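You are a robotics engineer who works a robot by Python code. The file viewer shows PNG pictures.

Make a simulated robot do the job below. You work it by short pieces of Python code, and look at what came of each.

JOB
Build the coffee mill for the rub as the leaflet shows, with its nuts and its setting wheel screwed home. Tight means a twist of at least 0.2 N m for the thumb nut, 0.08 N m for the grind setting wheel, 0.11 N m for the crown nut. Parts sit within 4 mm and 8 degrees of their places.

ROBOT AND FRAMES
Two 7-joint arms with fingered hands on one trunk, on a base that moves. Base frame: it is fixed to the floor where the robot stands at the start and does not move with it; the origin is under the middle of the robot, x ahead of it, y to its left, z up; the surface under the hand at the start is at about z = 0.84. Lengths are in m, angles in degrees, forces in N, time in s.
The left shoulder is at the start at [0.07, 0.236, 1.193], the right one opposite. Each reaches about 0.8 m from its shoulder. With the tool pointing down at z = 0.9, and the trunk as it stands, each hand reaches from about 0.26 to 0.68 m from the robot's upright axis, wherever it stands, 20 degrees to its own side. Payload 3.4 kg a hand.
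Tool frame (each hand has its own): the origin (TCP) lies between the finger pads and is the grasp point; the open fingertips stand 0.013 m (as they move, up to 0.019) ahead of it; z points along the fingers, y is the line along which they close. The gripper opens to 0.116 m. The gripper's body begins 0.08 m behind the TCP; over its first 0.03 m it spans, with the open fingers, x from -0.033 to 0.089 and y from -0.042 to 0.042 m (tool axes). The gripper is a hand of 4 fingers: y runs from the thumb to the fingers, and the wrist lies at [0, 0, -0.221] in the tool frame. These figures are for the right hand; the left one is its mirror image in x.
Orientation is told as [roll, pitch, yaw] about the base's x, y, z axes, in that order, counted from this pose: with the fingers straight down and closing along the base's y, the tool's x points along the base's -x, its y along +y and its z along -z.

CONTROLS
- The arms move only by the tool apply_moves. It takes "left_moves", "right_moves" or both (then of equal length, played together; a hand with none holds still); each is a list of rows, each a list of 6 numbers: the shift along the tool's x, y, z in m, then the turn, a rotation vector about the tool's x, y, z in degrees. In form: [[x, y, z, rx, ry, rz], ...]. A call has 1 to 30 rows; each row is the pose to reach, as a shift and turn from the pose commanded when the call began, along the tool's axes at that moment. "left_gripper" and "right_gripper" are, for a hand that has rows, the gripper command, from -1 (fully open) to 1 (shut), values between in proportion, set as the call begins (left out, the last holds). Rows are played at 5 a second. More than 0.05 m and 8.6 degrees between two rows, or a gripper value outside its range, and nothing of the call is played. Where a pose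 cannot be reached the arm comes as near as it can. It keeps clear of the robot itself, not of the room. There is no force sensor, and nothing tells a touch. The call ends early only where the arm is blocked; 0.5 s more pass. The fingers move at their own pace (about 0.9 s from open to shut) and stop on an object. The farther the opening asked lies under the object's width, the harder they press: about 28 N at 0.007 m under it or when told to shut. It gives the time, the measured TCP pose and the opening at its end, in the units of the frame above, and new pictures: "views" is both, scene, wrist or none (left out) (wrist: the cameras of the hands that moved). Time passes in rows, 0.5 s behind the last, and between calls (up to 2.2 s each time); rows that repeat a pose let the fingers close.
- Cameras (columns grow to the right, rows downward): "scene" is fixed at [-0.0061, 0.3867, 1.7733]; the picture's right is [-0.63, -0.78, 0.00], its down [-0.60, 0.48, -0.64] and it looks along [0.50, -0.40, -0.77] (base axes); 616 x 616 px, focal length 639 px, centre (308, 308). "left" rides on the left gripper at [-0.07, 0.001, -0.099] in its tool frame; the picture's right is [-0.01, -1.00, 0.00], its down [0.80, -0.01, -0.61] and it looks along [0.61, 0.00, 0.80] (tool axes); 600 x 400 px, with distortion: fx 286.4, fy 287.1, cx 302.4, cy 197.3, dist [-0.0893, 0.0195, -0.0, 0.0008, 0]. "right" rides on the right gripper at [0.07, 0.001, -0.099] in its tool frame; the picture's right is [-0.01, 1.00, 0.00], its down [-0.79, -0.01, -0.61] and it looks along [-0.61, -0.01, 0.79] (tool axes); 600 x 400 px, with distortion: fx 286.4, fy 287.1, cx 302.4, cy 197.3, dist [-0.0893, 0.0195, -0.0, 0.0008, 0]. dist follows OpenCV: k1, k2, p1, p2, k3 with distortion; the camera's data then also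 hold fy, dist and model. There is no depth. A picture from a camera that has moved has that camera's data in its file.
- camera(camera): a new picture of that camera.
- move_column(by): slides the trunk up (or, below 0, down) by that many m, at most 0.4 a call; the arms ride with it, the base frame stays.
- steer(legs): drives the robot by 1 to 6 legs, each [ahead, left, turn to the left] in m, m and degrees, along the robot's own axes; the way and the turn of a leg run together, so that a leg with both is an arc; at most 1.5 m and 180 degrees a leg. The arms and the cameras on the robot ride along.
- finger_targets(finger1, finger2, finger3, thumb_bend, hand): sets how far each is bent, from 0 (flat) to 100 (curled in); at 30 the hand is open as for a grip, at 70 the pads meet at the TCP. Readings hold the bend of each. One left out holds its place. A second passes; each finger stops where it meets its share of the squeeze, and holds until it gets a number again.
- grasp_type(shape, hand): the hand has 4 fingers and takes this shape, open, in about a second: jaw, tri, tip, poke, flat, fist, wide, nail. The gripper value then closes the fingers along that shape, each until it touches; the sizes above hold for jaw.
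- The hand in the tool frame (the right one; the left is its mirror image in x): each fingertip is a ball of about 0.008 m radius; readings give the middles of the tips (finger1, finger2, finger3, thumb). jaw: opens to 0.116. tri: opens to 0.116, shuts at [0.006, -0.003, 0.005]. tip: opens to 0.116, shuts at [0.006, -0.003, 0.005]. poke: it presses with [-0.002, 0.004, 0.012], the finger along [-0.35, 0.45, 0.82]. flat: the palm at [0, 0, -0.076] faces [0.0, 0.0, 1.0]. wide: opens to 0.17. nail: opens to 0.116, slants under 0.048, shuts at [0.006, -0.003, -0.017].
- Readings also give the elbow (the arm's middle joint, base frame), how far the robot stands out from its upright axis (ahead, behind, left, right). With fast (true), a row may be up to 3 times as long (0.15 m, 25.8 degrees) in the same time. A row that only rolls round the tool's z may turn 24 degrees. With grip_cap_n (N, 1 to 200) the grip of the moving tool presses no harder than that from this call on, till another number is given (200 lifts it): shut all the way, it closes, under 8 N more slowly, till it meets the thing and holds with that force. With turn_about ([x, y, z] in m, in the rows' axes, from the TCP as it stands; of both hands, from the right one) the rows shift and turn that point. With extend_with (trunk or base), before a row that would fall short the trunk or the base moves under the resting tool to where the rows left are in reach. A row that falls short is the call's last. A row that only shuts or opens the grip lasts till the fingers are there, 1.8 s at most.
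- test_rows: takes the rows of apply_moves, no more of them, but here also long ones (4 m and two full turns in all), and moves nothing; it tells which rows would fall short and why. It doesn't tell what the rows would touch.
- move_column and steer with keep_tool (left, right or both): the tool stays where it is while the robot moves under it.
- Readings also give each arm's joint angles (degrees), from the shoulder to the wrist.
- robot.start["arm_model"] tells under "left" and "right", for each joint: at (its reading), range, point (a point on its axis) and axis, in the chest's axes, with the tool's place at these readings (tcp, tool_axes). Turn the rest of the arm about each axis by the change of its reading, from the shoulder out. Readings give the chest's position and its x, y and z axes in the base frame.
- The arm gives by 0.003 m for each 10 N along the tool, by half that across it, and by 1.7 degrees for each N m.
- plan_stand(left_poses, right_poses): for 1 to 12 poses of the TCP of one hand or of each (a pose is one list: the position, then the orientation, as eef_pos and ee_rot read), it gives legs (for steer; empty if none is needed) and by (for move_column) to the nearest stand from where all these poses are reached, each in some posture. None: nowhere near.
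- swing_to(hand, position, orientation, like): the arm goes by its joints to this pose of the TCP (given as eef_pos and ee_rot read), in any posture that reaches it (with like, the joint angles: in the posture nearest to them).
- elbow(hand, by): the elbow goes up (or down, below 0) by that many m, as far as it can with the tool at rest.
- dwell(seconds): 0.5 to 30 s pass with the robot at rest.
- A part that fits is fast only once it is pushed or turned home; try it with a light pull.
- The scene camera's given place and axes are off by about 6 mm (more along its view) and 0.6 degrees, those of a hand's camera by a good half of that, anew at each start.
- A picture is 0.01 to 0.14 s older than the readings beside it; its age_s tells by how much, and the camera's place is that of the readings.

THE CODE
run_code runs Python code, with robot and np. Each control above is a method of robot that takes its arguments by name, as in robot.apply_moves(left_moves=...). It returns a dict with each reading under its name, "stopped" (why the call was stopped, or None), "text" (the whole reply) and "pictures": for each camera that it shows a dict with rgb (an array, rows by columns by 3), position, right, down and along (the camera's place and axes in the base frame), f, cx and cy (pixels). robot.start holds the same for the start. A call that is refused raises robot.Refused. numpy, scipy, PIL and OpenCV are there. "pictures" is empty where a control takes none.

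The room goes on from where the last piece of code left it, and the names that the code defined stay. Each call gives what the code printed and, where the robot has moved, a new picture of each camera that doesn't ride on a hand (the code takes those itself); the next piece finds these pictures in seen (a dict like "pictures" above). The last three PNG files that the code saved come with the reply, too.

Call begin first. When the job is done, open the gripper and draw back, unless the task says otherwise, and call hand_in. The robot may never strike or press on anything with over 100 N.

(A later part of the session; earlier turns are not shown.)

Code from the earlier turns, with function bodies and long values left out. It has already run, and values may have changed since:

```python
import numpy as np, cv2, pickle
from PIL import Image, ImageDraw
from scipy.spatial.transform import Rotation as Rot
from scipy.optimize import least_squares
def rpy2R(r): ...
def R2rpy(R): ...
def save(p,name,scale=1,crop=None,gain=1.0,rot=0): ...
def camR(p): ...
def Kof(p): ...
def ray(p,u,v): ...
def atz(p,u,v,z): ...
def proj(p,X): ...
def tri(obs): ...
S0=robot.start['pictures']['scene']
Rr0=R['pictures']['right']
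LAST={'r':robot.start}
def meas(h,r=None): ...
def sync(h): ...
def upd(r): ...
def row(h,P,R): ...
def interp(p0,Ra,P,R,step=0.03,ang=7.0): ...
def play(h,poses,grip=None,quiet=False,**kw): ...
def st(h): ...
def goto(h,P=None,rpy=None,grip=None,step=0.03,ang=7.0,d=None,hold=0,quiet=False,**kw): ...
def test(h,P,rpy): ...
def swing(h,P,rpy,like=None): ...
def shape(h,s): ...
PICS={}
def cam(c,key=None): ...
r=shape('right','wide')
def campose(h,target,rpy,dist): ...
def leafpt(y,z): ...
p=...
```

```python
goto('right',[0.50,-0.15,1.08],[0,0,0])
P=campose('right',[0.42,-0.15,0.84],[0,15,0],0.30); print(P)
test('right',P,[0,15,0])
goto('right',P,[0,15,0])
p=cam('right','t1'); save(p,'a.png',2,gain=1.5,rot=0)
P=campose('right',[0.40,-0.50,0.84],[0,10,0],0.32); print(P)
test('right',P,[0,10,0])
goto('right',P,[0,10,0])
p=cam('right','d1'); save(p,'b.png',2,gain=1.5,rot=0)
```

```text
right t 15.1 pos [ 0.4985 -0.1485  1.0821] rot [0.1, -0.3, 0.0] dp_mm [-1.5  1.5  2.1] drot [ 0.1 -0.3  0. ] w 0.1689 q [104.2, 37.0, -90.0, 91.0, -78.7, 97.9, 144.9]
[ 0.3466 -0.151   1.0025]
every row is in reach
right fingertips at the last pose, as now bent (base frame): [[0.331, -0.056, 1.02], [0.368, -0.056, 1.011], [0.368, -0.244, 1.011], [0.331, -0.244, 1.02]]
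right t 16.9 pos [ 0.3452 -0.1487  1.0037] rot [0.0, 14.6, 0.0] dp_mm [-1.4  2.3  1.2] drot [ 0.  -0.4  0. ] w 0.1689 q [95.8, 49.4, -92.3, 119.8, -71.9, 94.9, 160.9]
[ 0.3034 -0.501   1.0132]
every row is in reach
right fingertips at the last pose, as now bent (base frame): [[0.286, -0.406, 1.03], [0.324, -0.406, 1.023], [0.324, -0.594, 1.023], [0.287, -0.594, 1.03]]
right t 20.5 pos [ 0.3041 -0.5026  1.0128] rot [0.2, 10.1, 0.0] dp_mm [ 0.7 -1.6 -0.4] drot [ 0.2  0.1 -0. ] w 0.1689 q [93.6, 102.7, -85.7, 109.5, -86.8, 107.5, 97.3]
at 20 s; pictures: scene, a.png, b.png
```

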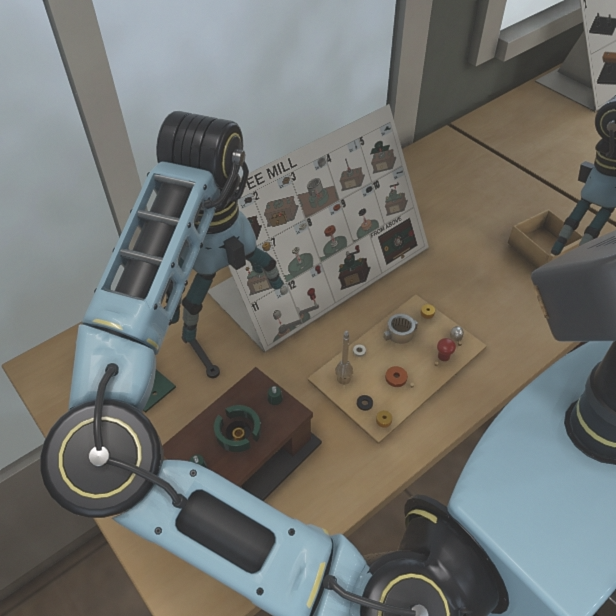

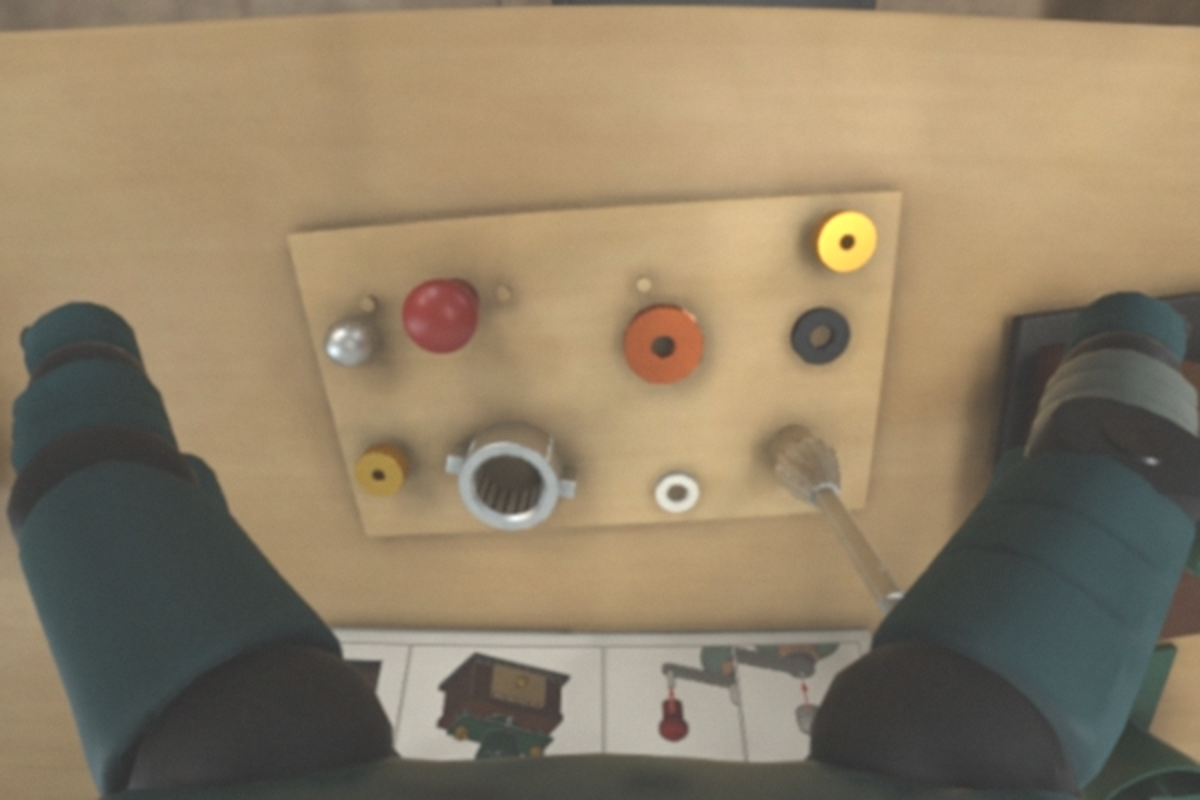

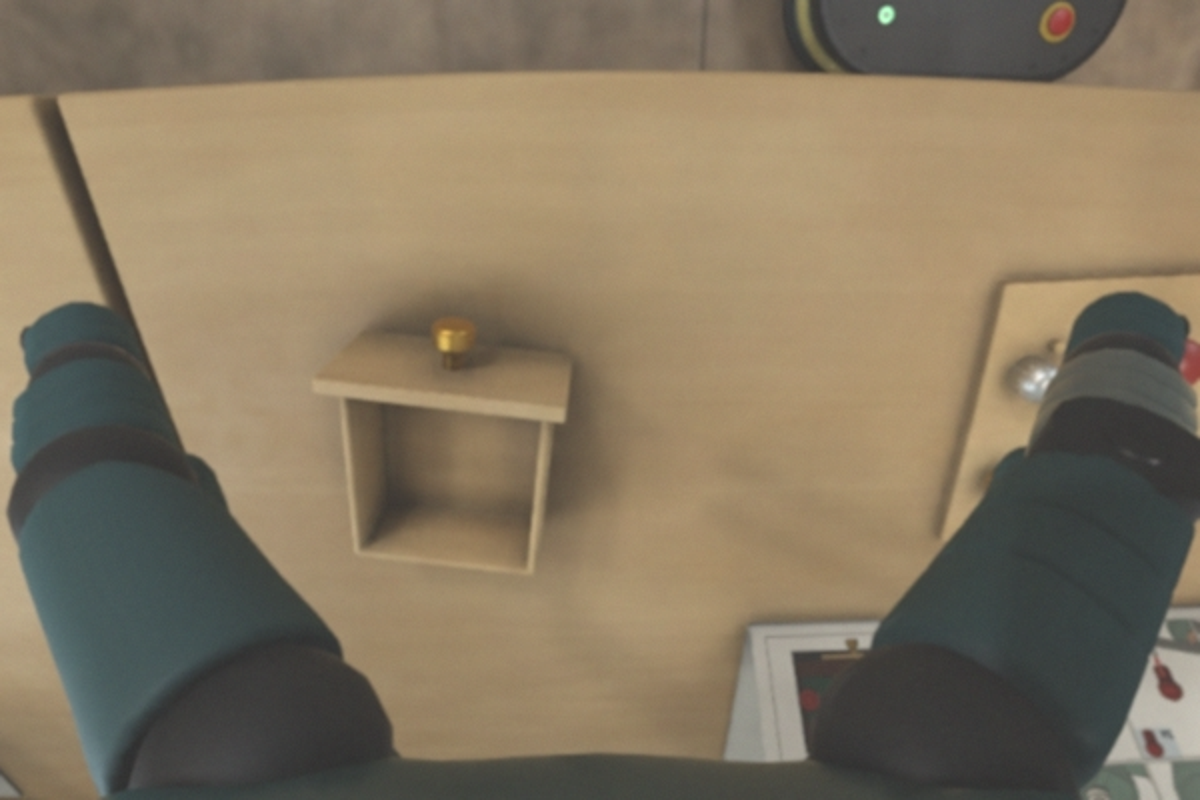

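```python
shape('left','wide')
P=campose('left',[0.43,0.17,0.93],[0,-30,0],0.26); print(P)
test('left',P,[0,-30,0])
goto('left',P,[0,-30,0])
p=cam('left','m1'); save(p,'a.png',2,gain=1.3,rot=0)
P=campose('left',[0.64,0.20,0.85],[0,-45,0],0.30); print(P)
test('left',P,[0,-45,0])
```

```text
[0.4535 0.169  1.0664]
every row is in reach
left fingertips at the last pose, as now bent (base frame): [[0.462, 0.263, 1.087], [0.429, 0.263, 1.068], [0.429, 0.075, 1.068], [0.462, 0.075, 1.087]]
left t 23.5 pos [0.4525 0.1676 1.0626] rot [0.1, -30.0, 0.0] dp_mm [-1.  -1.4 -3.8] drot [ 0.1 -0.   0.1] w 0.1699 q [107.1, 58.3, -93.4, 132.7, -104.9, 84.0, -14.6]
[0.6223 0.199  1.0275]
every row is in reach
left fingertips at the last pose, as now bent (base frame): [[0.626, 0.293, 1.05], [0.599, 0.293, 1.024], [0.598, 0.105, 1.024], [0.625, 0.105, 1.05]]
at 23 s; pictures: scene, a.png
```

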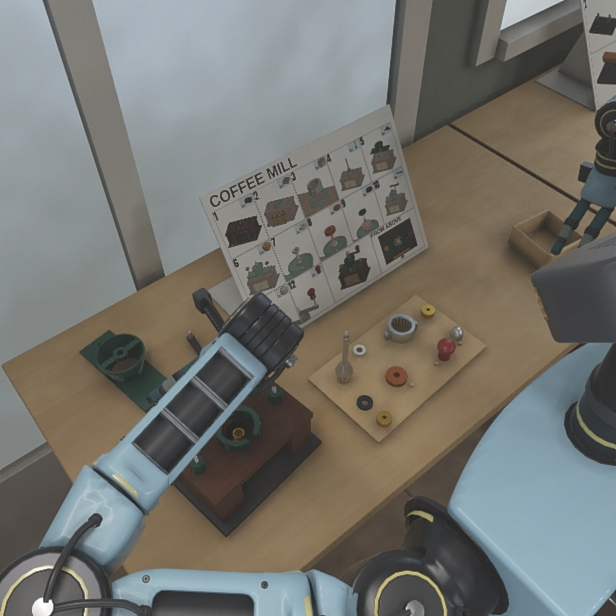

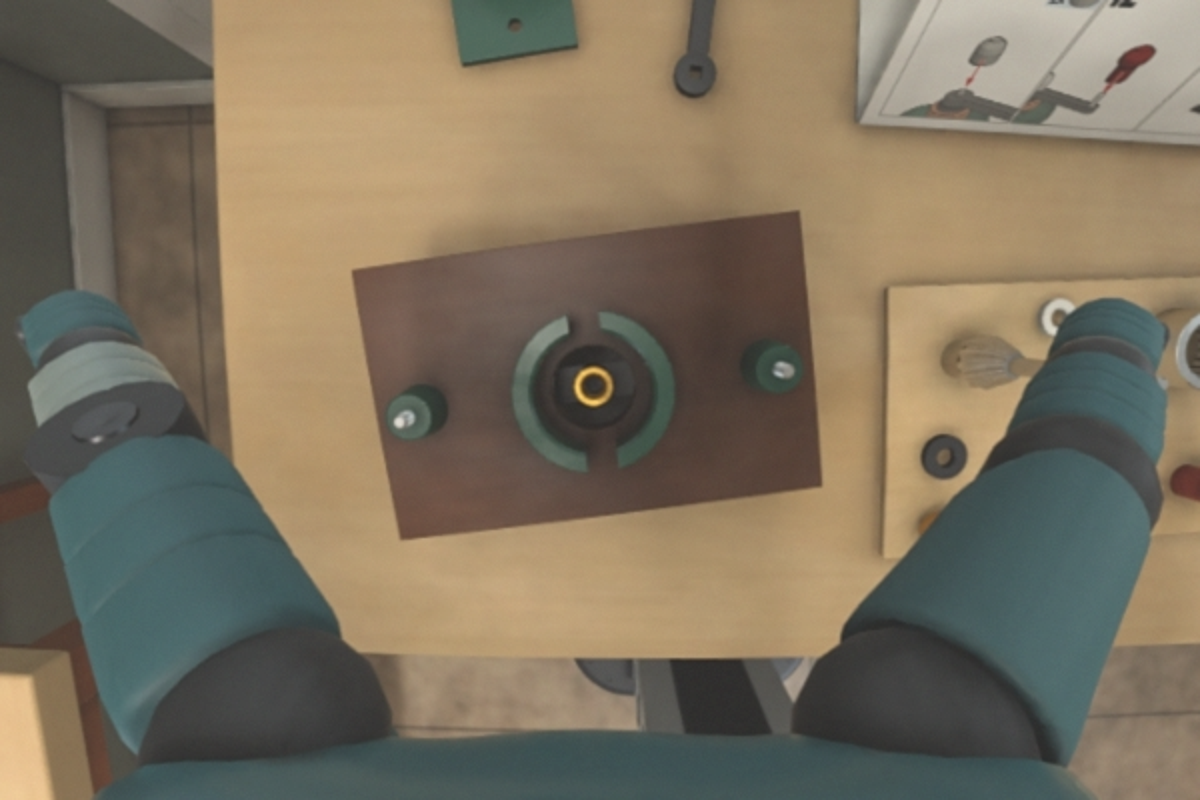

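```python
r=upd(robot.dwell(seconds=1.0)); st('left')
p=cam('left','m1')
P=campose('left',[0.66,0.19,0.85],[0,-45,0],0.30); print(P)
goto('left',P,[0,-45,0],hold=3)
p=cam('left','h1'); save(p,'a.png',2,gain=1.3,rot=0)
P=campose('left',[0.66,0.19,0.85],[0,-25,0],0.26); print(P)
goto('left',P,[0,-25,0],hold=3)
p=cam('left','h2'); save(p,'b.png',2,gain=1.3,rot=0)
```

```text
left t 24.5 pos [0.4525 0.1678 1.0628] rot [0.1, -30.0, 0.0] dp_mm [-1.  -1.2 -3.6] drot [ 0.1 -0.   0.1] w 0.1699 q [107.1, 58.3, -93.4, 132.7, -104.8, 84.1, -14.7]
[0.6423 0.189  1.0275]
left t 26.5 pos [0.6407 0.1896 1.0257] rot [0.2, -45.2, -0.6] dp_mm [-1.6  0.6 -1.8] drot [ 0.1 -0.2 -0.5] w 0.1699 q [96.6, 46.8, -99.1, 100.5, -126.8, 60.9, -24.6]
[0.6953 0.189  0.9839]
left t 27.8 pos [0.695  0.1894 0.9855] rot [0.0, -25.0, 0.1] dp_mm [-0.3  0.4  1.6] drot [0.  0.  0.1] w 0.1699 q [92.6, 26.0, -95.6, 58.8, -100.1, 66.5, -54.1]
at 28 s; pictures: scene, a.png, b.png
```

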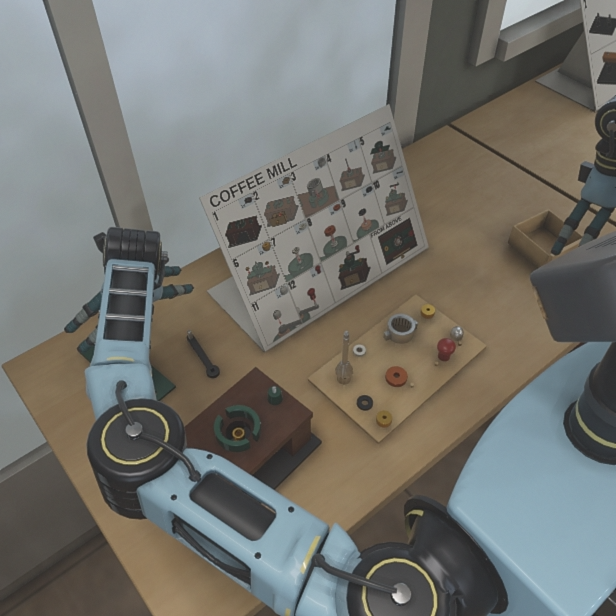

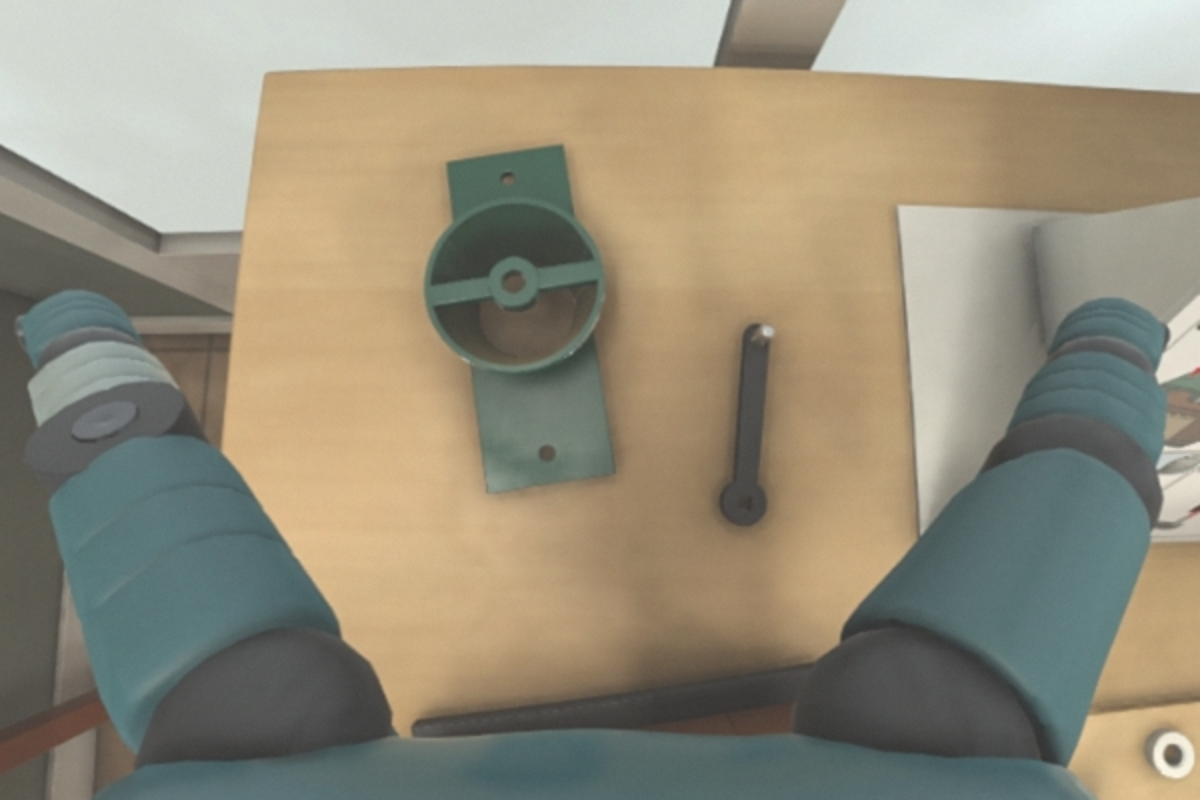

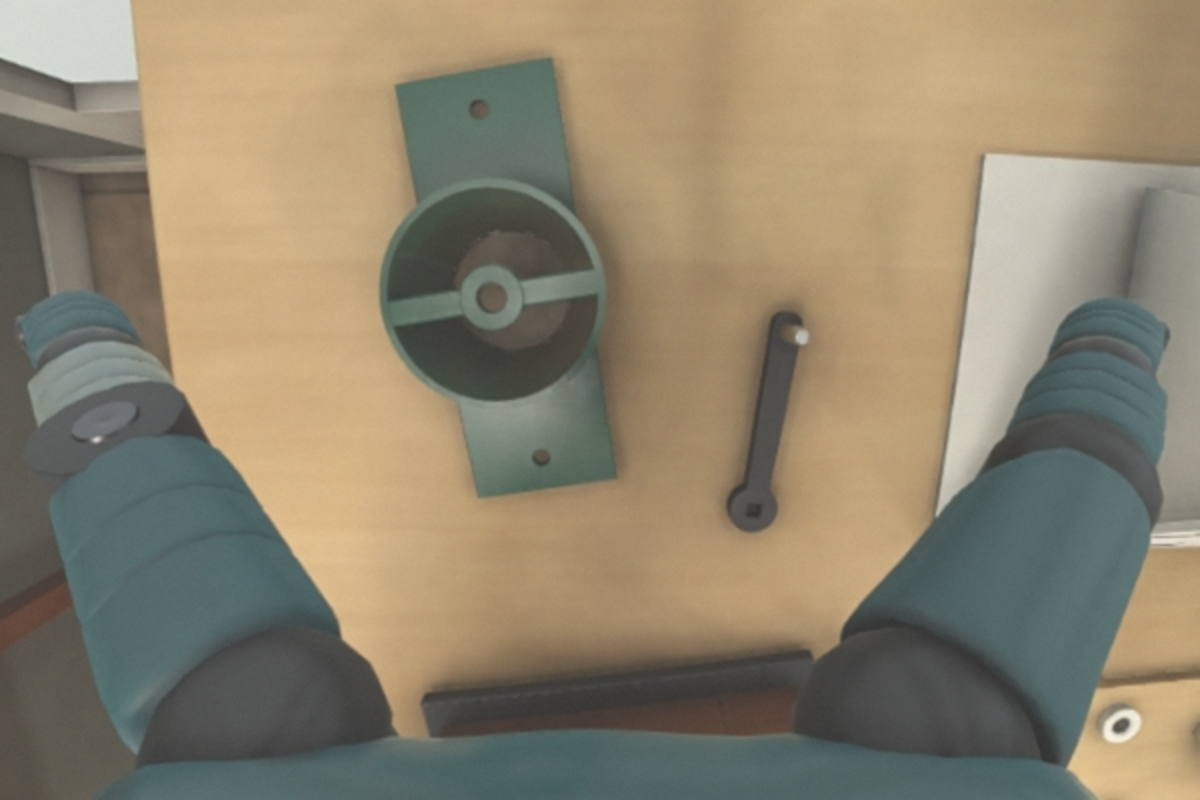

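```python
goto('left',[0.60,0.19,1.08],[0,-25,0],quiet=True)
views=[([0.43,0.17,0.93],[0,-10,0],0.27),
       ([0.43,0.17,0.93],[0,-10,-50],0.27),
       ([0.43,0.17,0.93],[0,0,-100],0.27),
       ([0.43,0.12,0.93],[0,-10,50],0.27),
       ([0.43,0.12,0.93],[0,0,100],0.27),
       ([0.43,0.17,0.93],[0,5,150],0.27)]
for i,(t,rpy,d) in enumerate(views):
    P=campose('left',t,rpy,d); print(P)
    if i==3: goto('left',[0.5,0.17,1.06],[0,-10,-20],quiet=True)
    goto('left',P,rpy,hold=3)
    if LAST.get('bad'): break
    p=cam('left','cl%d'%i)
def montage(keys,name,cols=2,gain=1.3,scale=1):
    ims=[np.clip(np.asarray(PICS[k]['rgb'])*gain,0,255).astype(np.uint8) for k in keys]
    while len(ims)%cols: ims.append(np.zeros_like(ims[0]))
    a=np.vstack([np.hstack(ims[i:i+cols]) for i in range(0,len(ims),cols)])
    save(a,name,scale)
montage([k for k in PICS if k.startswith('cl')],'a.png')
```

```text
[0.5034 0.169  1.059 ]
left t 30.8 pos [0.5004 0.1678 1.059 ] rot [0.1, -10.4, 0.2] dp_mm [-3.  -1.2 -0. ] drot [ 0.1 -0.4  0.2] w 0.1699 q [104.1, 45.6, -91.8, 103.4, -87.4, 90.2, -32.1]
[0.4764 0.1131 1.059 ]
left t 33.1 pos [0.4744 0.1145 1.0599] rot [0.3, -9.9, -50.4] dp_mm [-2.   1.4  0.9] drot [ 0.3 -0.2 -0.3] w 0.1699 q [101.4, 42.4, -88.2, 104.9, -81.9, 87.4, -77.2]
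[0.4126 0.0769 1.0443]
left t 35.4 pos [0.4114 0.0776 1.0424] rot [-0.2, 0.1, -100.1] dp_mm [-1.2  0.7 -1.9] drot [ 0.1  0.2 -0.1] w 0.1699 q [99.6, 34.1, -87.1, 109.8, -79.8, 95.1, -113.8]
[0.478  0.1756 1.059 ]
left t 41.0 pos [0.4762 0.1753 1.0591] rot [0.1, -9.9, 49.9] dp_mm [-1.8 -0.3  0.1] drot [-0.   0.1 -0.1] w 0.1699 q [106.9, 42.8, -94.6, 104.6, -85.7, 97.1, 20.7]
[0.4145 0.2134 1.0443]
left t 43.3 pos [0.4139 0.2148 1.045 ] rot [0.0, 0.2, 100.1] dp_mm [-0.6  1.4  0.7] drot [-0.2 -0.   0.1] w 0.1699 q [105.2, 59.7, -93.7, 117.7, -78.9, 94.5, 68.4]
[0.3402 0.223  1.0356]
left t 45.6 pos [0.3388 0.2237 1.0368] rot [-0.1, 4.9, 150.0] dp_mm [-1.4  0.7  1.2] drot [0.1 0.  0. ] w 0.1699 q [105.8, 75.4, -91.7, 139.0, -80.1, 91.6, 124.1]
at 46 s; pictures: scene, a.png
```

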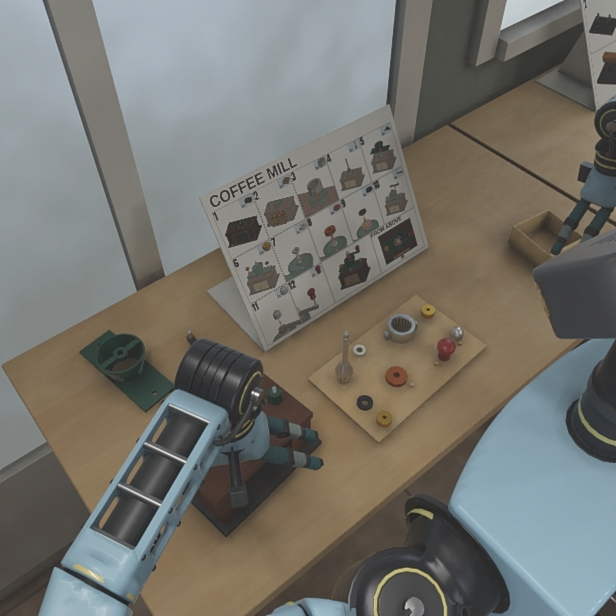

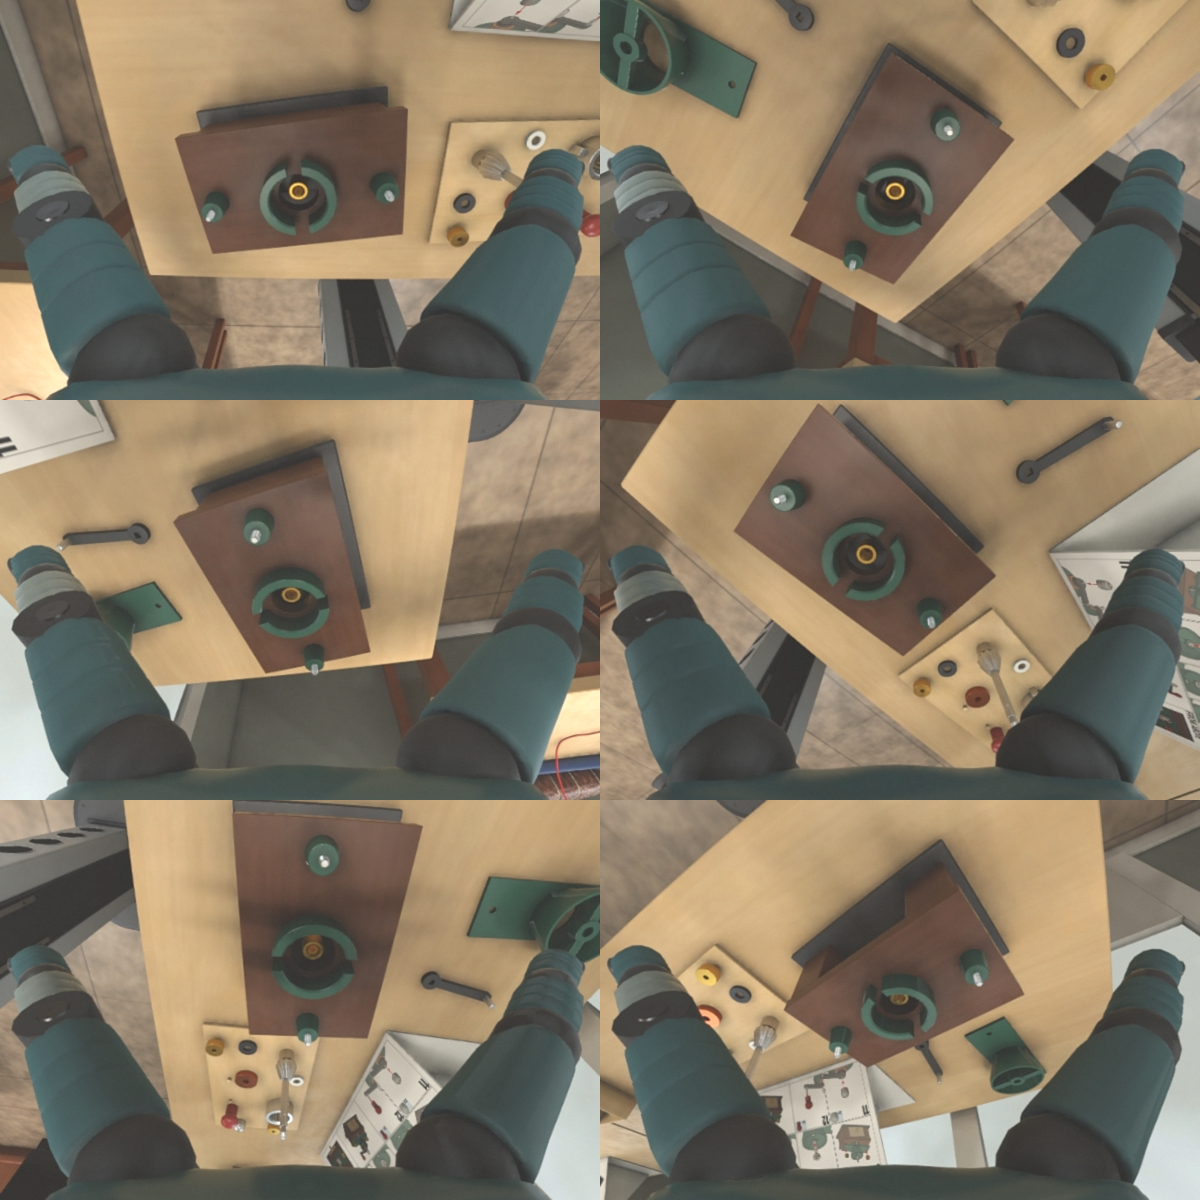

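```python
goto('left',[0.40,0.15,1.08],[0,0,90],quiet=True)
for i,(t,rpy,d) in enumerate([([0.42,-0.10,0.85],[0,-15,60],0.33),([0.42,-0.13,0.85],[0,-25,0],0.30)]):
    P=campose('left',t,rpy,d); print(P)
    goto('left',P,rpy,hold=3)
    p=cam('left','cl%d'%(i+6))
goto('left',[0.45,0.10,1.10],[0,-10,0],quiet=True)
goto('left',[0.40,0.42,1.10],[0,0,0])
montage(['cl6','cl7'],'a.png')
```

```text
[ 0.4634 -0.0269  1.0402]
left t 50.2 pos [ 0.4605 -0.0268  1.0404] rot [0.1, -15.3, 59.8] dp_mm [-2.9  0.1  0.2] drot [ 0.3 -0.1 -0.2] w 0.1699 q [105.4, 1.5, -96.0, 80.0, -84.4, 98.5, 46.6]
[ 0.4641 -0.131   1.0228]
left t 52.6 pos [ 0.4621 -0.1306  1.0223] rot [0.1, -25.2, -0.3] dp_mm [-2.   0.4 -0.5] drot [ 0.1 -0.2 -0.3] w 0.1699 q [105.2, -7.2, -98.1, 83.4, -99.1, 82.1, 1.8]
left t 58.1 pos [0.3993 0.4216 1.1009] rot [0.0, -0.4, -0.2] dp_mm [-0.7  1.6  0.9] drot [-0.  -0.4 -0.2] w 0.1699 q [108.2, 83.8, -86.0, 105.1, -82.1, 110.3, -67.4]
at 58 s; pictures: scene, a.png
```

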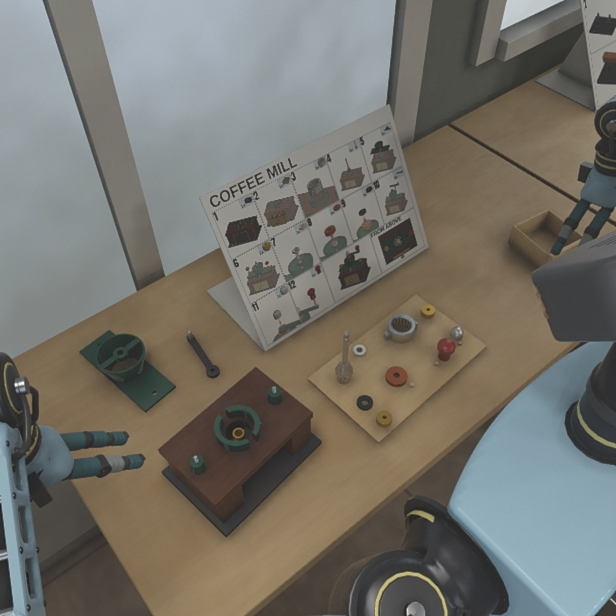

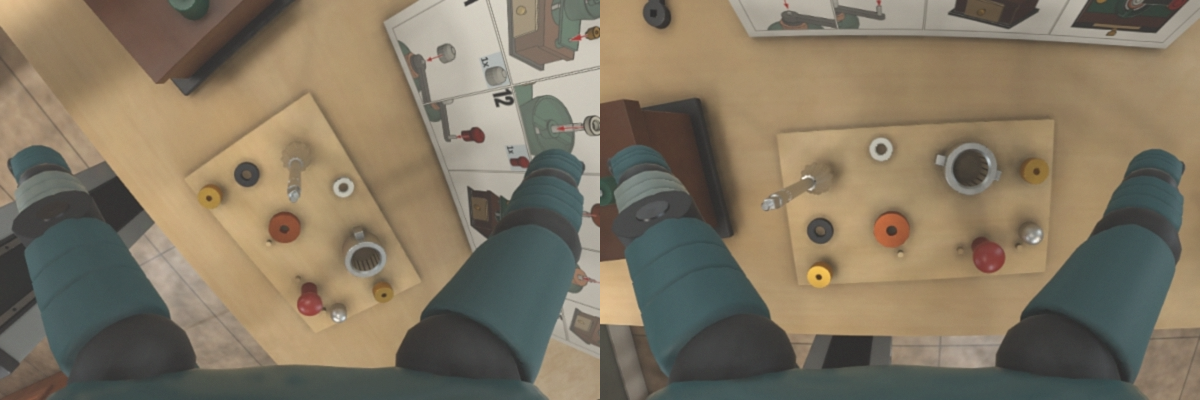

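```python
goto('right',[0.40,-0.30,1.06],[0,0,10],quiet=True)
views=[([0.42,-0.10,0.85],[0,0,45],0.36),
       ([0.43,0.17,0.90],[0,0,20],0.29),
       ([0.43,0.15,0.93],[0,10,80],0.27),
       ([0.43,0.12,0.93],[0,15,130],0.27),
       ([0.43,0.10,0.93],[0,20,180],0.28),
       ([0.42,-0.13,0.85],[0,20,180],0.31),
       ([0.42,-0.13,0.85],[0,10,230],0.33),
       ([0.42,-0.13,0.85],[0,15,120],0.32)]
for i,(t,rpy,d) in enumerate(views):
    P=campose('right',t,rpy,d); print(P)
    goto('right',P,rpy,hold=3)
    if LAST.get('bad'): break
    p=cam('right','cr%d'%i)
montage([k for k in PICS if k.startswith('cr')],'a.png',gain=1.5)
```

```text
[ 0.3149 -0.2065  1.0354]
right t 62.5 pos [ 0.3154 -0.2068  1.0364] rot [0.0, 0.1, 45.1] dp_mm [ 0.5 -0.3  1. ] drot [-0.1  0.1  0.1] w 0.1689 q [94.8, 69.0, -79.4, 139.6, -77.2, 98.4, 116.6]
[0.3299 0.1325 1.0301]
right t 65.6 pos [0.3302 0.132  1.0295] rot [-0.1, -0.1, 20.3] dp_mm [ 0.3 -0.5 -0.6] drot [-0.1 -0.1  0.3] w 0.1689 q [100.2, -7.2, -88.0, 89.2, -80.1, 91.0, 166.4]
[0.4182 0.0775 1.059 ]
right t 68.5 pos [0.4192 0.0794 1.0597] rot [-0.3, 10.0, 80.0] dp_mm [1.  1.9 0.7] drot [-0.1 -0.3  0.1] w 0.1689 q [103.2, -6.9, -89.0, 70.7, -78.1, 103.7, 87.9]
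[0.4705 0.0732 1.0649]
right t 70.8 pos [0.4696 0.0729 1.0656] rot [0.1, 14.9, 129.9] dp_mm [-0.9 -0.3  0.7] drot [ 0.   0.1 -0.1] w 0.1689 q [107.0, -7.6, -93.7, 67.8, -84.5, 99.3, 34.1]
[0.4829 0.101  1.0793]
right t 73.1 pos [0.4827 0.1025 1.0802] rot [0.0, 20.4, -180.1] dp_mm [-0.2  1.5  0.9] drot [-0.  -0.4 -0.1] w 0.1689 q [108.0, -2.3, -91.7, 79.1, -92.1, 87.7, -8.5]
[ 0.482  -0.129   1.0278]
right t 75.4 pos [ 0.4808 -0.1275  1.0277] rot [0.1, 20.1, -179.8] dp_mm [-1.2  1.5 -0.1] drot [-0.1 -0.1  0.2] w 0.1689 q [105.7, 44.5, -98.2, 116.7, -98.0, 81.2, -17.0]
[ 0.4843 -0.0518  1.032 ]
right t 78.0 pos [ 0.4833 -0.0499  1.0326] rot [0.1, 10.1, -130.1] dp_mm [-1.   1.9  0.6] drot [ 0.  -0.1 -0.1] w 0.1689 q [101.2, 31.0, -92.2, 98.8, -83.3, 82.3, -71.9]
[ 0.4614 -0.1998  1.031 ]
right t 81.9 pos [ 0.4616 -0.1982  1.0318] rot [0.0, 15.1, 120.1] dp_mm [0.2 1.6 0.8] drot [-0.1 -0.1  0.1] w 0.1689 q [108.8, 45.4, -101.1, 111.3, -89.5, 96.0, 33.8]
at 82 s; pictures: scene, a.png
```

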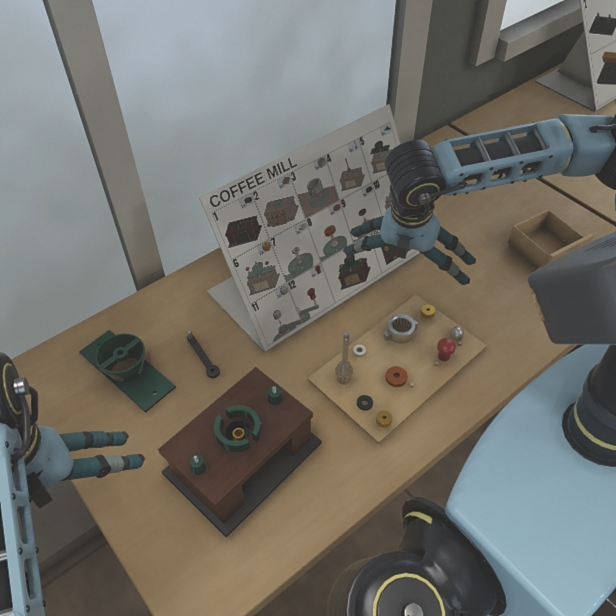

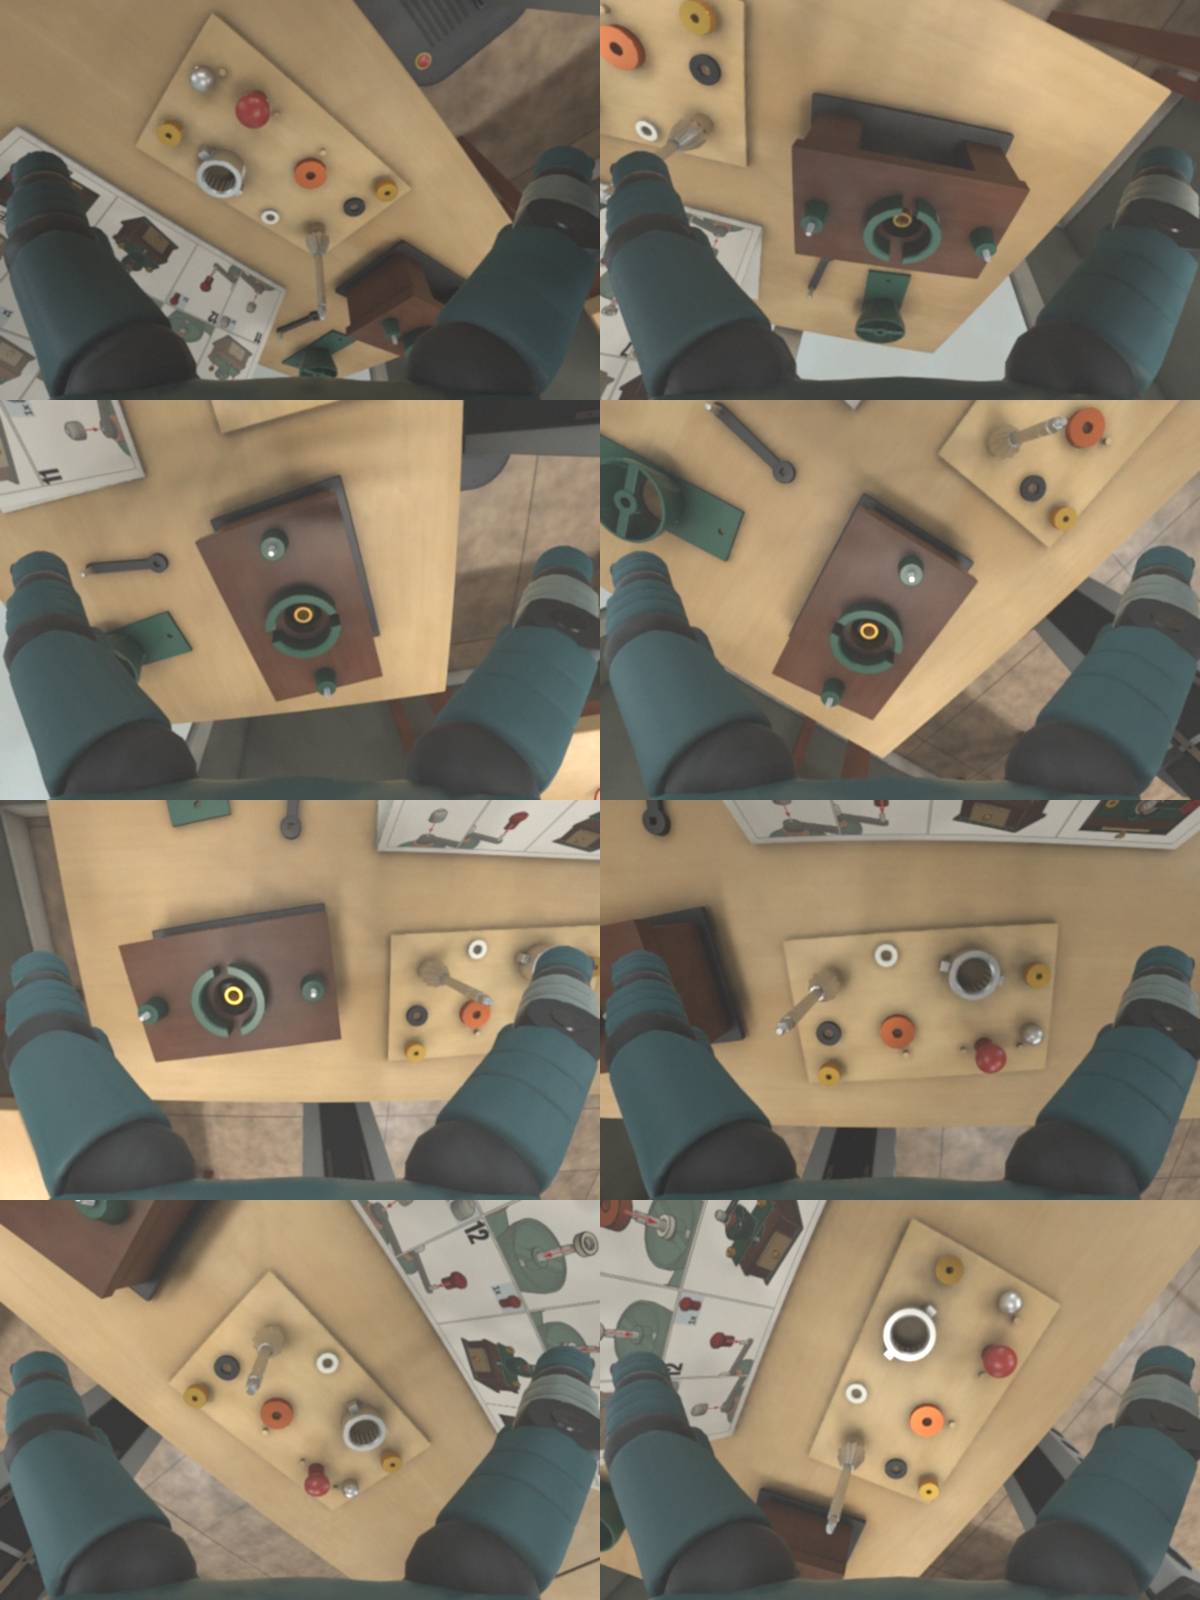

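```python
for k in ['cl0','cl1','cl2','cl3','cl4','cl5','cr0','cr1','cr2','cr3']:
    p=PICS[k]; tp,tR=p['tool']; print(k,tR.T@(p['position']-tp),Rot.from_matrix(tR.T@camR(p)).as_rotvec(degrees=True))
OBS={
'bush':{'m1':(297,193),'cl0':(298,191),'cl1':(295,191),'cl2':(291,195),'cl3':(266,154),'cl4':(313,150),'cl5':(300,199),'cr1':(302,220),'cr2':(303,215),'cr3':(269,231),'cr4':(234,195)},
'FR':{'m1':(400,105.5),'cl0':(408,108),'cl1':(414,136),'cl2':(174,121),'cl3':(395,176),'cl4':(368,238),'cl5':(253,268),'cr1':(195,254),'cr2':(196,141),'cr3':(270,104),'cr4':(326,114)},
'bw':{'cl0':(464,202),'cl1':(471,42),'cl3':(347,268),'cl4':(247,247),'cl5':(140,193),'cl6':(246,174),'cl7':(220,230),'cr0':(354,207),'cr1':(105,69),'cr3':(432,88),'cr4':(416,215),'cr5':(229,233),'cr6':(227,167),'cr7':(296,268)},
'ww':{'cl0':(536,140),'cl3':(421,266),'cl4':(297,280),'cl6':(343,187),'cl7':(281,149),'cr0':(270,217),'cr1':(46,131),'cr4':(477,149),'cr5':(286,155),'cr6':(327,163),'cr7':(256,193)},
'ow':{'cl3':(377,297),'cl4':(246,279),'cl6':(284,229),'cl7':(291,230),'cr0':(310,175),'cr1':(17,49),'cr3':(487,28),'cr4':(476,215),'cr5':(297,233),'cr6':(276,215),'cr7':(327,222)},
'n1':{'cl0':(459,237),'cl1':(502,76),'cl3':(322,288),'cl4':(215,247),'cl5':(106,174),'cl6':(208,197),'cl7':(218,277),'cr0':(387,192),'cr1':(97,17),'cr3':(466,119),'cr4':(416,253),'cr5':(228,277),'cr6':(194,198),'cr7':(328,292)},
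'n2':{'cl6':(384,294),'cl7':(437,171),'cr0':(168,135),'cr5':(439,176),'cr6':(392,265),'cr7':(349,70)},
'NL':{'m1':(200.5,270),'cl0':(213,254),'cl1':(294,284),'cl2':(370,252),'cl3':(134,130),'cl4':(233,12),'cr1':(429,188),'cr2':(382,276),'cr3':(273,320),'cr4':(156,262)},
'FL':{'m1':(176,135),'cl0':(175,137),'cl1':(190,235),'cl2':(267,274),'cl3':(220,3),'cl4':(422,26),'cl5':(424,194),'cr1':(376,279),'cr2':(277,301),'cr3':(172,273),'cr4':(119,146)},
'NR':{'m1':(411,243),'cl0':(403,234),'cl1':(414,136),'cl3':(305,255),'cl4':(249,235),'cl5':(184,210),'cr1':(192,144),'cr3':(378,179),'cr4':(341,239)},
}
del OBS['FR']['cl1']; del OBS['FR']['cr3']; del OBS['FR']['cr4']
for n,o in OBS.items():
    X,e=tri([(PICS[k],u,v) for k,(u,v) in o.items()]); print(n,X,dict(zip(o,e)))
```

```text
cl0 [-0.0713  0.0026 -0.0981] [-29.1832  29.3927 -86.8928]
cl1 [-0.0715  0.0003 -0.0984] [-29.2143  29.6301 -86.8945]
cl2 [-0.0689 -0.0005 -0.1002] [-29.1614  29.3824 -87.0671]
cl3 [-0.0698  0.0003 -0.0983] [-29.0909  29.3687 -87.0149]
cl4 [-0.0693  0.0016 -0.0985] [-29.0696  29.3692 -86.9729]
cl5 [-0.0696 -0.0002 -0.0986] [-29.3255  29.4165 -87.1591]
cr0 [ 0.0689  0.0007 -0.0984] [-29.2957 -29.3036  86.9223]
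cr1 [ 0.0704  0.001  -0.0973] [-28.9774 -29.5269  87.0372]
cr2 [ 0.0697  0.0004 -0.0975] [-29.2883 -29.1829  86.9447]
cr3 [ 0.0703 -0.0002 -0.0987] [-29.1314 -29.5617  87.0311]
bush [0.4342 0.1706 0.9253] {'m1': [0.8, 0.7], 'cl0': [2.9, 1.4], 'cl1': [1.5, 1.3], 'cl2': [2.4, 0.9], 'cl3': [2.9, -0.4], 'cl4': [4.3, 0.4], 'cl5': [2.4, -0.9], 'cr1': [2.3, 0.4], 'cr2': [1.2, -0.5], 'cr3': [0.6, -1.4], 'cr4': [-0.4, -0.7]}
FR [0.5106 0.0781 0.9292] {'m1': [3.5, 3.1], 'cl0': [5.3, 4.7], 'cl2': [3.3, -1.2], 'cl3': [3.4, 3.1], 'cl4': [0.5, 2.1], 'cl5': [14.2, -0.4], 'cr1': [0.4, -2.4], 'cr2': [2.0, -2.0]}
bw [ 0.3824 -0.0442  0.8504] {'cl0': [2.4, 2.8], 'cl1': [0.1, 3.3], 'cl3': [1.8, 0.9], 'cl4': [3.5, 0.2], 'cl5': [3.7, 0.2], 'cl6': [1.9, 0.9], 'cl7': [2.0, 2.8], 'cr0': [1.1, -1.0], 'cr1': [5.2, 1.1], 'cr3': [0.6, 0.8], 'cr4': [-0.3, 0.2], 'cr5': [-0.3, 0.1], 'cr6': [-0.1, 0.0], 'cr7': [0.6, -0.6]}
ww [ 0.4688 -0.1102  0.8524] {'cl0': [1.9, 1.9], 'cl3': [2.6, 0.6], 'cl4': [2.5, 1.4], 'cl6': [1.1, 0.6], 'cl7': [1.6, 2.3], 'cr0': [1.7, -1.0], 'cr1': [5.8, -0.3], 'cr4': [-1.2, -0.1], 'cr5': [-0.5, 0.8], 'cr6': [-0.4, -0.8], 'cr7': [1.2, -0.3]}
ow [ 0.3849 -0.1205  0.8561] {'cl3': [2.1, 2.5], 'cl4': [2.4, 2.0], 'cl6': [0.8, 0.0], 'cl7': [1.9, 2.9], 'cr0': [2.5, -0.8], 'cr1': [6.8, -0.4], 'cr3': [-0.6, 1.3], 'cr4': [-1.5, -0.7], 'cr5': [-0.5, 0.1], 'cr6': [-0.4, -0.7], 'cr7': [0.4, -1.1]}
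n1 [ 0.3352 -0.0427  0.8635] {'cl0': [1.6, 3.7], 'cl1': [0.8, 4.1], 'cl3': [0.9, 2.2], 'cl4': [1.9, 1.9], 'cl5': [4.3, 0.6], 'cl6': [2.0, 0.7], 'cl7': [2.2, 1.7], 'cr0': [1.5, -0.5], 'cr1': [5.4, 1.5], 'cr3': [-1.6, 0.7], 'cr4': [-1.9, -0.5], 'cr5': [0.4, -1.0], 'cr6': [0.6, -1.4], 'cr7': [1.0, -1.9]}
n2 [ 0.4505 -0.2644  0.8651] {'cl6': [1.6, 1.2], 'cl7': [1.7, 1.4], 'cr0': [2.4, -0.0], 'cr5': [-1.0, -0.2], 'cr6': [0.2, -1.3], 'cr7': [0.1, -0.3]}
NL [0.3611 0.2622 0.9279] {'m1': [0.4, 0.2], 'cl0': [1.3, 0.6], 'cl1': [0.8, 1.2], 'cl2': [2.7, 0.9], 'cl3': [2.1, -0.6], 'cl4': [4.6, 0.1], 'cr1': [3.0, 1.8], 'cr2': [1.4, -0.7], 'cr3': [-0.0, -1.8], 'cr4': [-0.4, -1.7]}
FL [0.4859 0.2782 0.9289] {'m1': [1.6, 0.7], 'cl0': [2.6, 2.4], 'cl1': [2.1, 1.1], 'cl2': [0.5, 0.4], 'cl3': [1.5, -0.3], 'cl4': [5.2, 0.2], 'cl5': [3.4, 0.9], 'cr1': [2.3, -0.2], 'cr2': [-0.0, -0.4], 'cr3': [0.9, -1.8], 'cr4': [0.2, -1.6]}
NR [0.3876 0.0624 0.9267] {'m1': [1.7, 1.0], 'cl0': [2.8, 1.0], 'cl1': [2.1, 3.4], 'cl3': [0.5, 1.0], 'cl4': [3.5, -1.3], 'cl5': [2.2, -1.9], 'cr1': [2.7, 0.3], 'cr3': [0.9, 0.2], 'cr4': [0.6, -1.5]}
at 82 s; pictures: none, as the robot has not moved
```

```python
del OBS['FR']['cl5']
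def side(k): return 'right' if PICS[k]['tool'] is not None and (PICS[k]['tool'][1].T@(PICS[k]['position']-PICS[k]['tool'][0]))[0]>0 else 'left'
NOM={}
for h in('left','right'):
    ks=[k for k in PICS if side(k)==h]
    NOM[h]=(np.mean([PICS[k]['tool'][1].T@(PICS[k]['position']-PICS[k]['tool'][0]) for k in ks],0),Rot.from_matrix([PICS[k]['tool'][1].T@camR(PICS[k]) for k in ks]).mean().as_matrix())
    print(h,len(ks),NOM[h][0],NOM[h][1].T)
def mk(p,pos,Rm):
    q=dict(p); q['position']=pos; q['right'],q['down'],q['along']=Rm.T; return q
def corr(p,c,h,mode):
    if mode=='cam': pos,Rm=np.array(p['position']),camR(p)
    else:
        tp,tR=p['tool']; pos,Rm=tp+tR@NOM[h][0],tR@NOM[h][1]
    return mk(p,pos+Rm@c[:3],Rm@Rot.from_rotvec(c[3:]).as_matrix())
names=list(OBS); X0=np.array([tri([(PICS[k],u,v) for k,(u,v) in OBS[n].items()])[0] for n in names])
keys=sorted({k for o in OBS.values() for k in o}); SD={k:side(k) for k in keys}
for mode in('cam','tool'):
    def res(x):
        C={'left':x[:6],'right':x[6:12]}; X=x[12:].reshape(-1,3)
        Q={k:corr(PICS[k],C[SD[k]],SD[k],mode) for k in keys}
        return np.concatenate([proj(Q[k],X[i])-uv for i,n in enumerate(names) for k,uv in OBS[n].items()])
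    s=least_squares(res,np.r_[np.zeros(12),X0.ravel()],loss='soft_l1',x_scale=1e-3)
    print(mode,np.sqrt(np.mean(s.fun**2)),s.x[:3]*1000,np.degrees(s.x[3:6]),s.x[6:9]*1000,np.degrees(s.x[9:12]))
    print(dict(zip(names,s.x[12:].reshape(-1,3))))
    if mode=='cam': sc=s
```

```text
left 11 [-0.0704  0.0005 -0.0987] [[-0.0089 -1.     -0.0002]
 [ 0.7948 -0.0069 -0.6069]
 [ 0.6068 -0.0055  0.7948]]
right 17 [ 0.0699  0.0007 -0.0982] [[-0.0091  1.      0.0007]
 [-0.7949 -0.0068 -0.6066]
 [-0.6066 -0.0061  0.795 ]]
cam 0.7322165289254975 [-0.0883 -1.1137  1.5507] [-0.501   0.5388  0.0519] [-0.9891  1.5086  2.97  ] [0.4035 0.3524 0.0183]
{'bush': array([0.4339, 0.1696, 0.9264]), 'FR': array([0.5114, 0.0803, 0.9294]), 'bw': array([ 0.3831, -0.0455,  0.8505]), 'ww': array([ 0.4693, -0.1114,  0.8531]), 'ow': array([ 0.3862, -0.1216,  0.857 ]), 'n1': array([ 0.3362, -0.0442,  0.8638]), 'n2': array([ 0.4505, -0.2643,  0.866 ]), 'NL': array([0.3609, 0.2598, 0.9282]), 'FL': array([0.4847, 0.2762, 0.929 ]), 'NR': array([0.3885, 0.0624, 0.9282])}
tool 0.8188579085913681 [ 0.2832 -1.4379  3.2607] [-0.4459  0.4064  0.1387] [ 1.5556 -1.101   3.8108] [0.0808 0.0044 0.1789]
{'bush': array([0.434 , 0.1696, 0.9246]), 'FR': array([0.5115, 0.0797, 0.9277]), 'bw': array([ 0.3824, -0.0453,  0.8488]), 'ww': array([ 0.4687, -0.1118,  0.8513]), 'ow': array([ 0.3852, -0.1216,  0.8549]), 'n1': array([ 0.3356, -0.0437,  0.8618]), 'n2': array([ 0.4492, -0.2654,  0.8633]), 'NL': array([0.3614, 0.2602, 0.9269]), 'FL': array([0.4853, 0.2762, 0.9278]), 'NR': array([0.3883, 0.0622, 0.9262])}
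at 82 s; pictures: none, as the robot has not moved
```

```python
lib3=r'''
from scipy.ndimage import map_coordinates, gaussian_filter
def mk(p,pos,Rm):
    q=dict(p); q['position']=pos; q['right'],q['down'],q['along']=Rm.T; return q
def smooth(p,s=0.6):
    if '_sm' not in p: p['_sm']=gaussian_filter(np.asarray(p['rgb']).astype(np.float32),(s,s,0))
    return p['_sm']
def edge_search(p,uv,n,rng=3.0,thr=4.0,pol=0):
    im=smooth(p); s=np.arange(-rng-1,rng+1.01,0.25); t=np.stack([-n[:,1],n[:,0]],1)
    prof=0
    for o in(-0.8,0,0.8):
        q=uv[:,None,:]+s[None,:,None]*n[:,None,:]+o*t[:,None,:]
        prof=prof+np.stack([map_coordinates(im[...,c],[q[...,1],q[...,0]],order=1,mode='nearest') for c in range(3)],-1)/3
    g3=(prof[:,4:]-prof[:,:-4]); g=np.linalg.norm(g3,axis=2)/np.sqrt(3); ss=s[2:-2]
    if pol: g=g*(pol*g3.sum(2)>0)
    g=gaussian_filter(g,(0,1.2),mode='nearest')
    i=np.argmax(g[:,1:-1],1)+1; k=np.arange(len(uv))
    a,b,c=g[k,i-1],g[k,i],g[k,i+1]
    ok=(b>=a)&(b>=c)&(b>thr)&(uv[:,0]>4)&(uv[:,1]>4)&(uv[:,0]<im.shape[1]-5)&(uv[:,1]<im.shape[0]-5)
    off=ss[i]+0.25*0.5*(a-c)/np.minimum(a-2*b+c,-1e-6)
    return uv+off[:,None]*n,ok,b
def circ(c,r,n=36,a0=0,a1=360):
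    a=np.radians(a0+(a1-a0)*(np.arange(n)+0.5)/n); d=np.stack([np.cos(a),np.sin(a),0*a],1)
    return np.array(c)+r*d, d
def seg(A,B,nrm,n=20,m=0.05):
    t=np.linspace(m,1-m,n)[:,None]; return np.array(A)*(1-t)+np.array(B)*t, np.tile(nrm,(n,1))
def rect(cx,cy,z,yaw,a,b,n=20):
    ex=np.array([np.cos(yaw),np.sin(yaw),0]); ey=np.array([-ex[1],ex[0],0]); c=np.array([cx,cy,z])
    L=[seg(c+a*ex-b*ey,c+a*ex+b*ey,ex,n),seg(c-a*ex-b*ey,c-a*ex+b*ey,-ex,n),seg(c-a*ex+b*ey,c+a*ex+b*ey,ey,n),seg(c-a*ex-b*ey,c+a*ex-b*ey,-ey,n)]
    return np.vstack([l[0] for l in L]),np.vstack([l[1] for l in L])
def img_normals(p,X,N):
    T=np.cross([0,0,1.],N); uv=np.atleast_2d(proj(p,X)); t=np.atleast_2d(proj(p,X+1e-4*T))-uv; t/=np.linalg.norm(t,axis=1)[:,None]
    n=np.stack([-t[:,1],t[:,0]],1); s=np.sign(((np.atleast_2d(proj(p,X+1e-4*N))-uv)*n).sum(1)); return uv,n*s[:,None]
def overlay(p,curves,name=None,scale=3,crop=None,gain=1.3,cols=None):
    a=np.clip(np.asarray(p['rgb'])*gain,0,255).astype(np.uint8); im=Image.fromarray(a)
    x0,y0=(crop[0],crop[1]) if crop else (0,0)
    if crop: im=im.crop(crop)
    im=im.resize((int(im.width*scale),int(im.height*scale)),Image.BICUBIC); d=ImageDraw.Draw(im)
    C=cols or['red','cyan','lime','magenta','yellow','blue','white']
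    for j,X in enumerate(curves):
        X=np.atleast_2d(X); uv=np.atleast_2d(proj(p,X)) if X.shape[1]==3 else X
        for u,v in uv:
            x=(u-x0+0.5)*scale-0.5; y=(v-y0+0.5)*scale-0.5; d.ellipse([x-1,y-1,x+1,y+1],fill=C[j%len(C)])
    if name: im.save(name)
    return im
def around(p,X,w,h=None):
    u,v=np.round(proj(p,X)).astype(int); h=h or w; return (int(u-w),int(v-h),int(u+w),int(v+h))
def tile(ims,name,cols=3):
    w=max(i.width for i in ims); h=max(i.height for i in ims); rows=(len(ims)+cols-1)//cols
    o=Image.new('RGB',(w*cols,h*rows))
    for j,i in enumerate(ims): o.paste(i,((j%cols)*w,(j//cols)*h))
    o.save(name)
'''
open('lib3.py','w').write(lib3); exec(lib3)
Cc={'left':sc.x[:6],'right':sc.x[6:12]}
def cc(k): return corr(PICS[k],Cc[side(k)],side(k),'cam')
yaw0=np.arctan2(0.2762-0.2598,0.4847-0.3609); print(np.degrees(yaw0))
def model0():
    return [rect(0.4362,0.1697,0.9287,yaw0,0.0625,0.0995)[0],circ([0.4339,0.1696,0.9264],0.009)[0],circ([0.436,0.1697,0.944],0.035)[0],circ([0.436,0.1697,0.944],0.027)[0],
     circ([0.3831,-0.0455,0.8505],0.0135)[0],circ([0.4693,-0.1114,0.8531],0.012)[0],circ([0.3862,-0.1216,0.857],0.018)[0],circ([0.3362,-0.0442,0.8638],0.012)[0]]
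overlay(cc('cl0'),model0(),'a.png',scale=3,crop=(150,70,550,290))
overlay(cc('cl7'),model0(),'b.png',scale=4,crop=(150,100,470,300))
overlay(cc('cl4'),model0(),'c.png',scale=4,crop=(180,0,480,300))
```

```text
7.546133883293208
at 82 s; pictures: a.png, b.png, c.png
```

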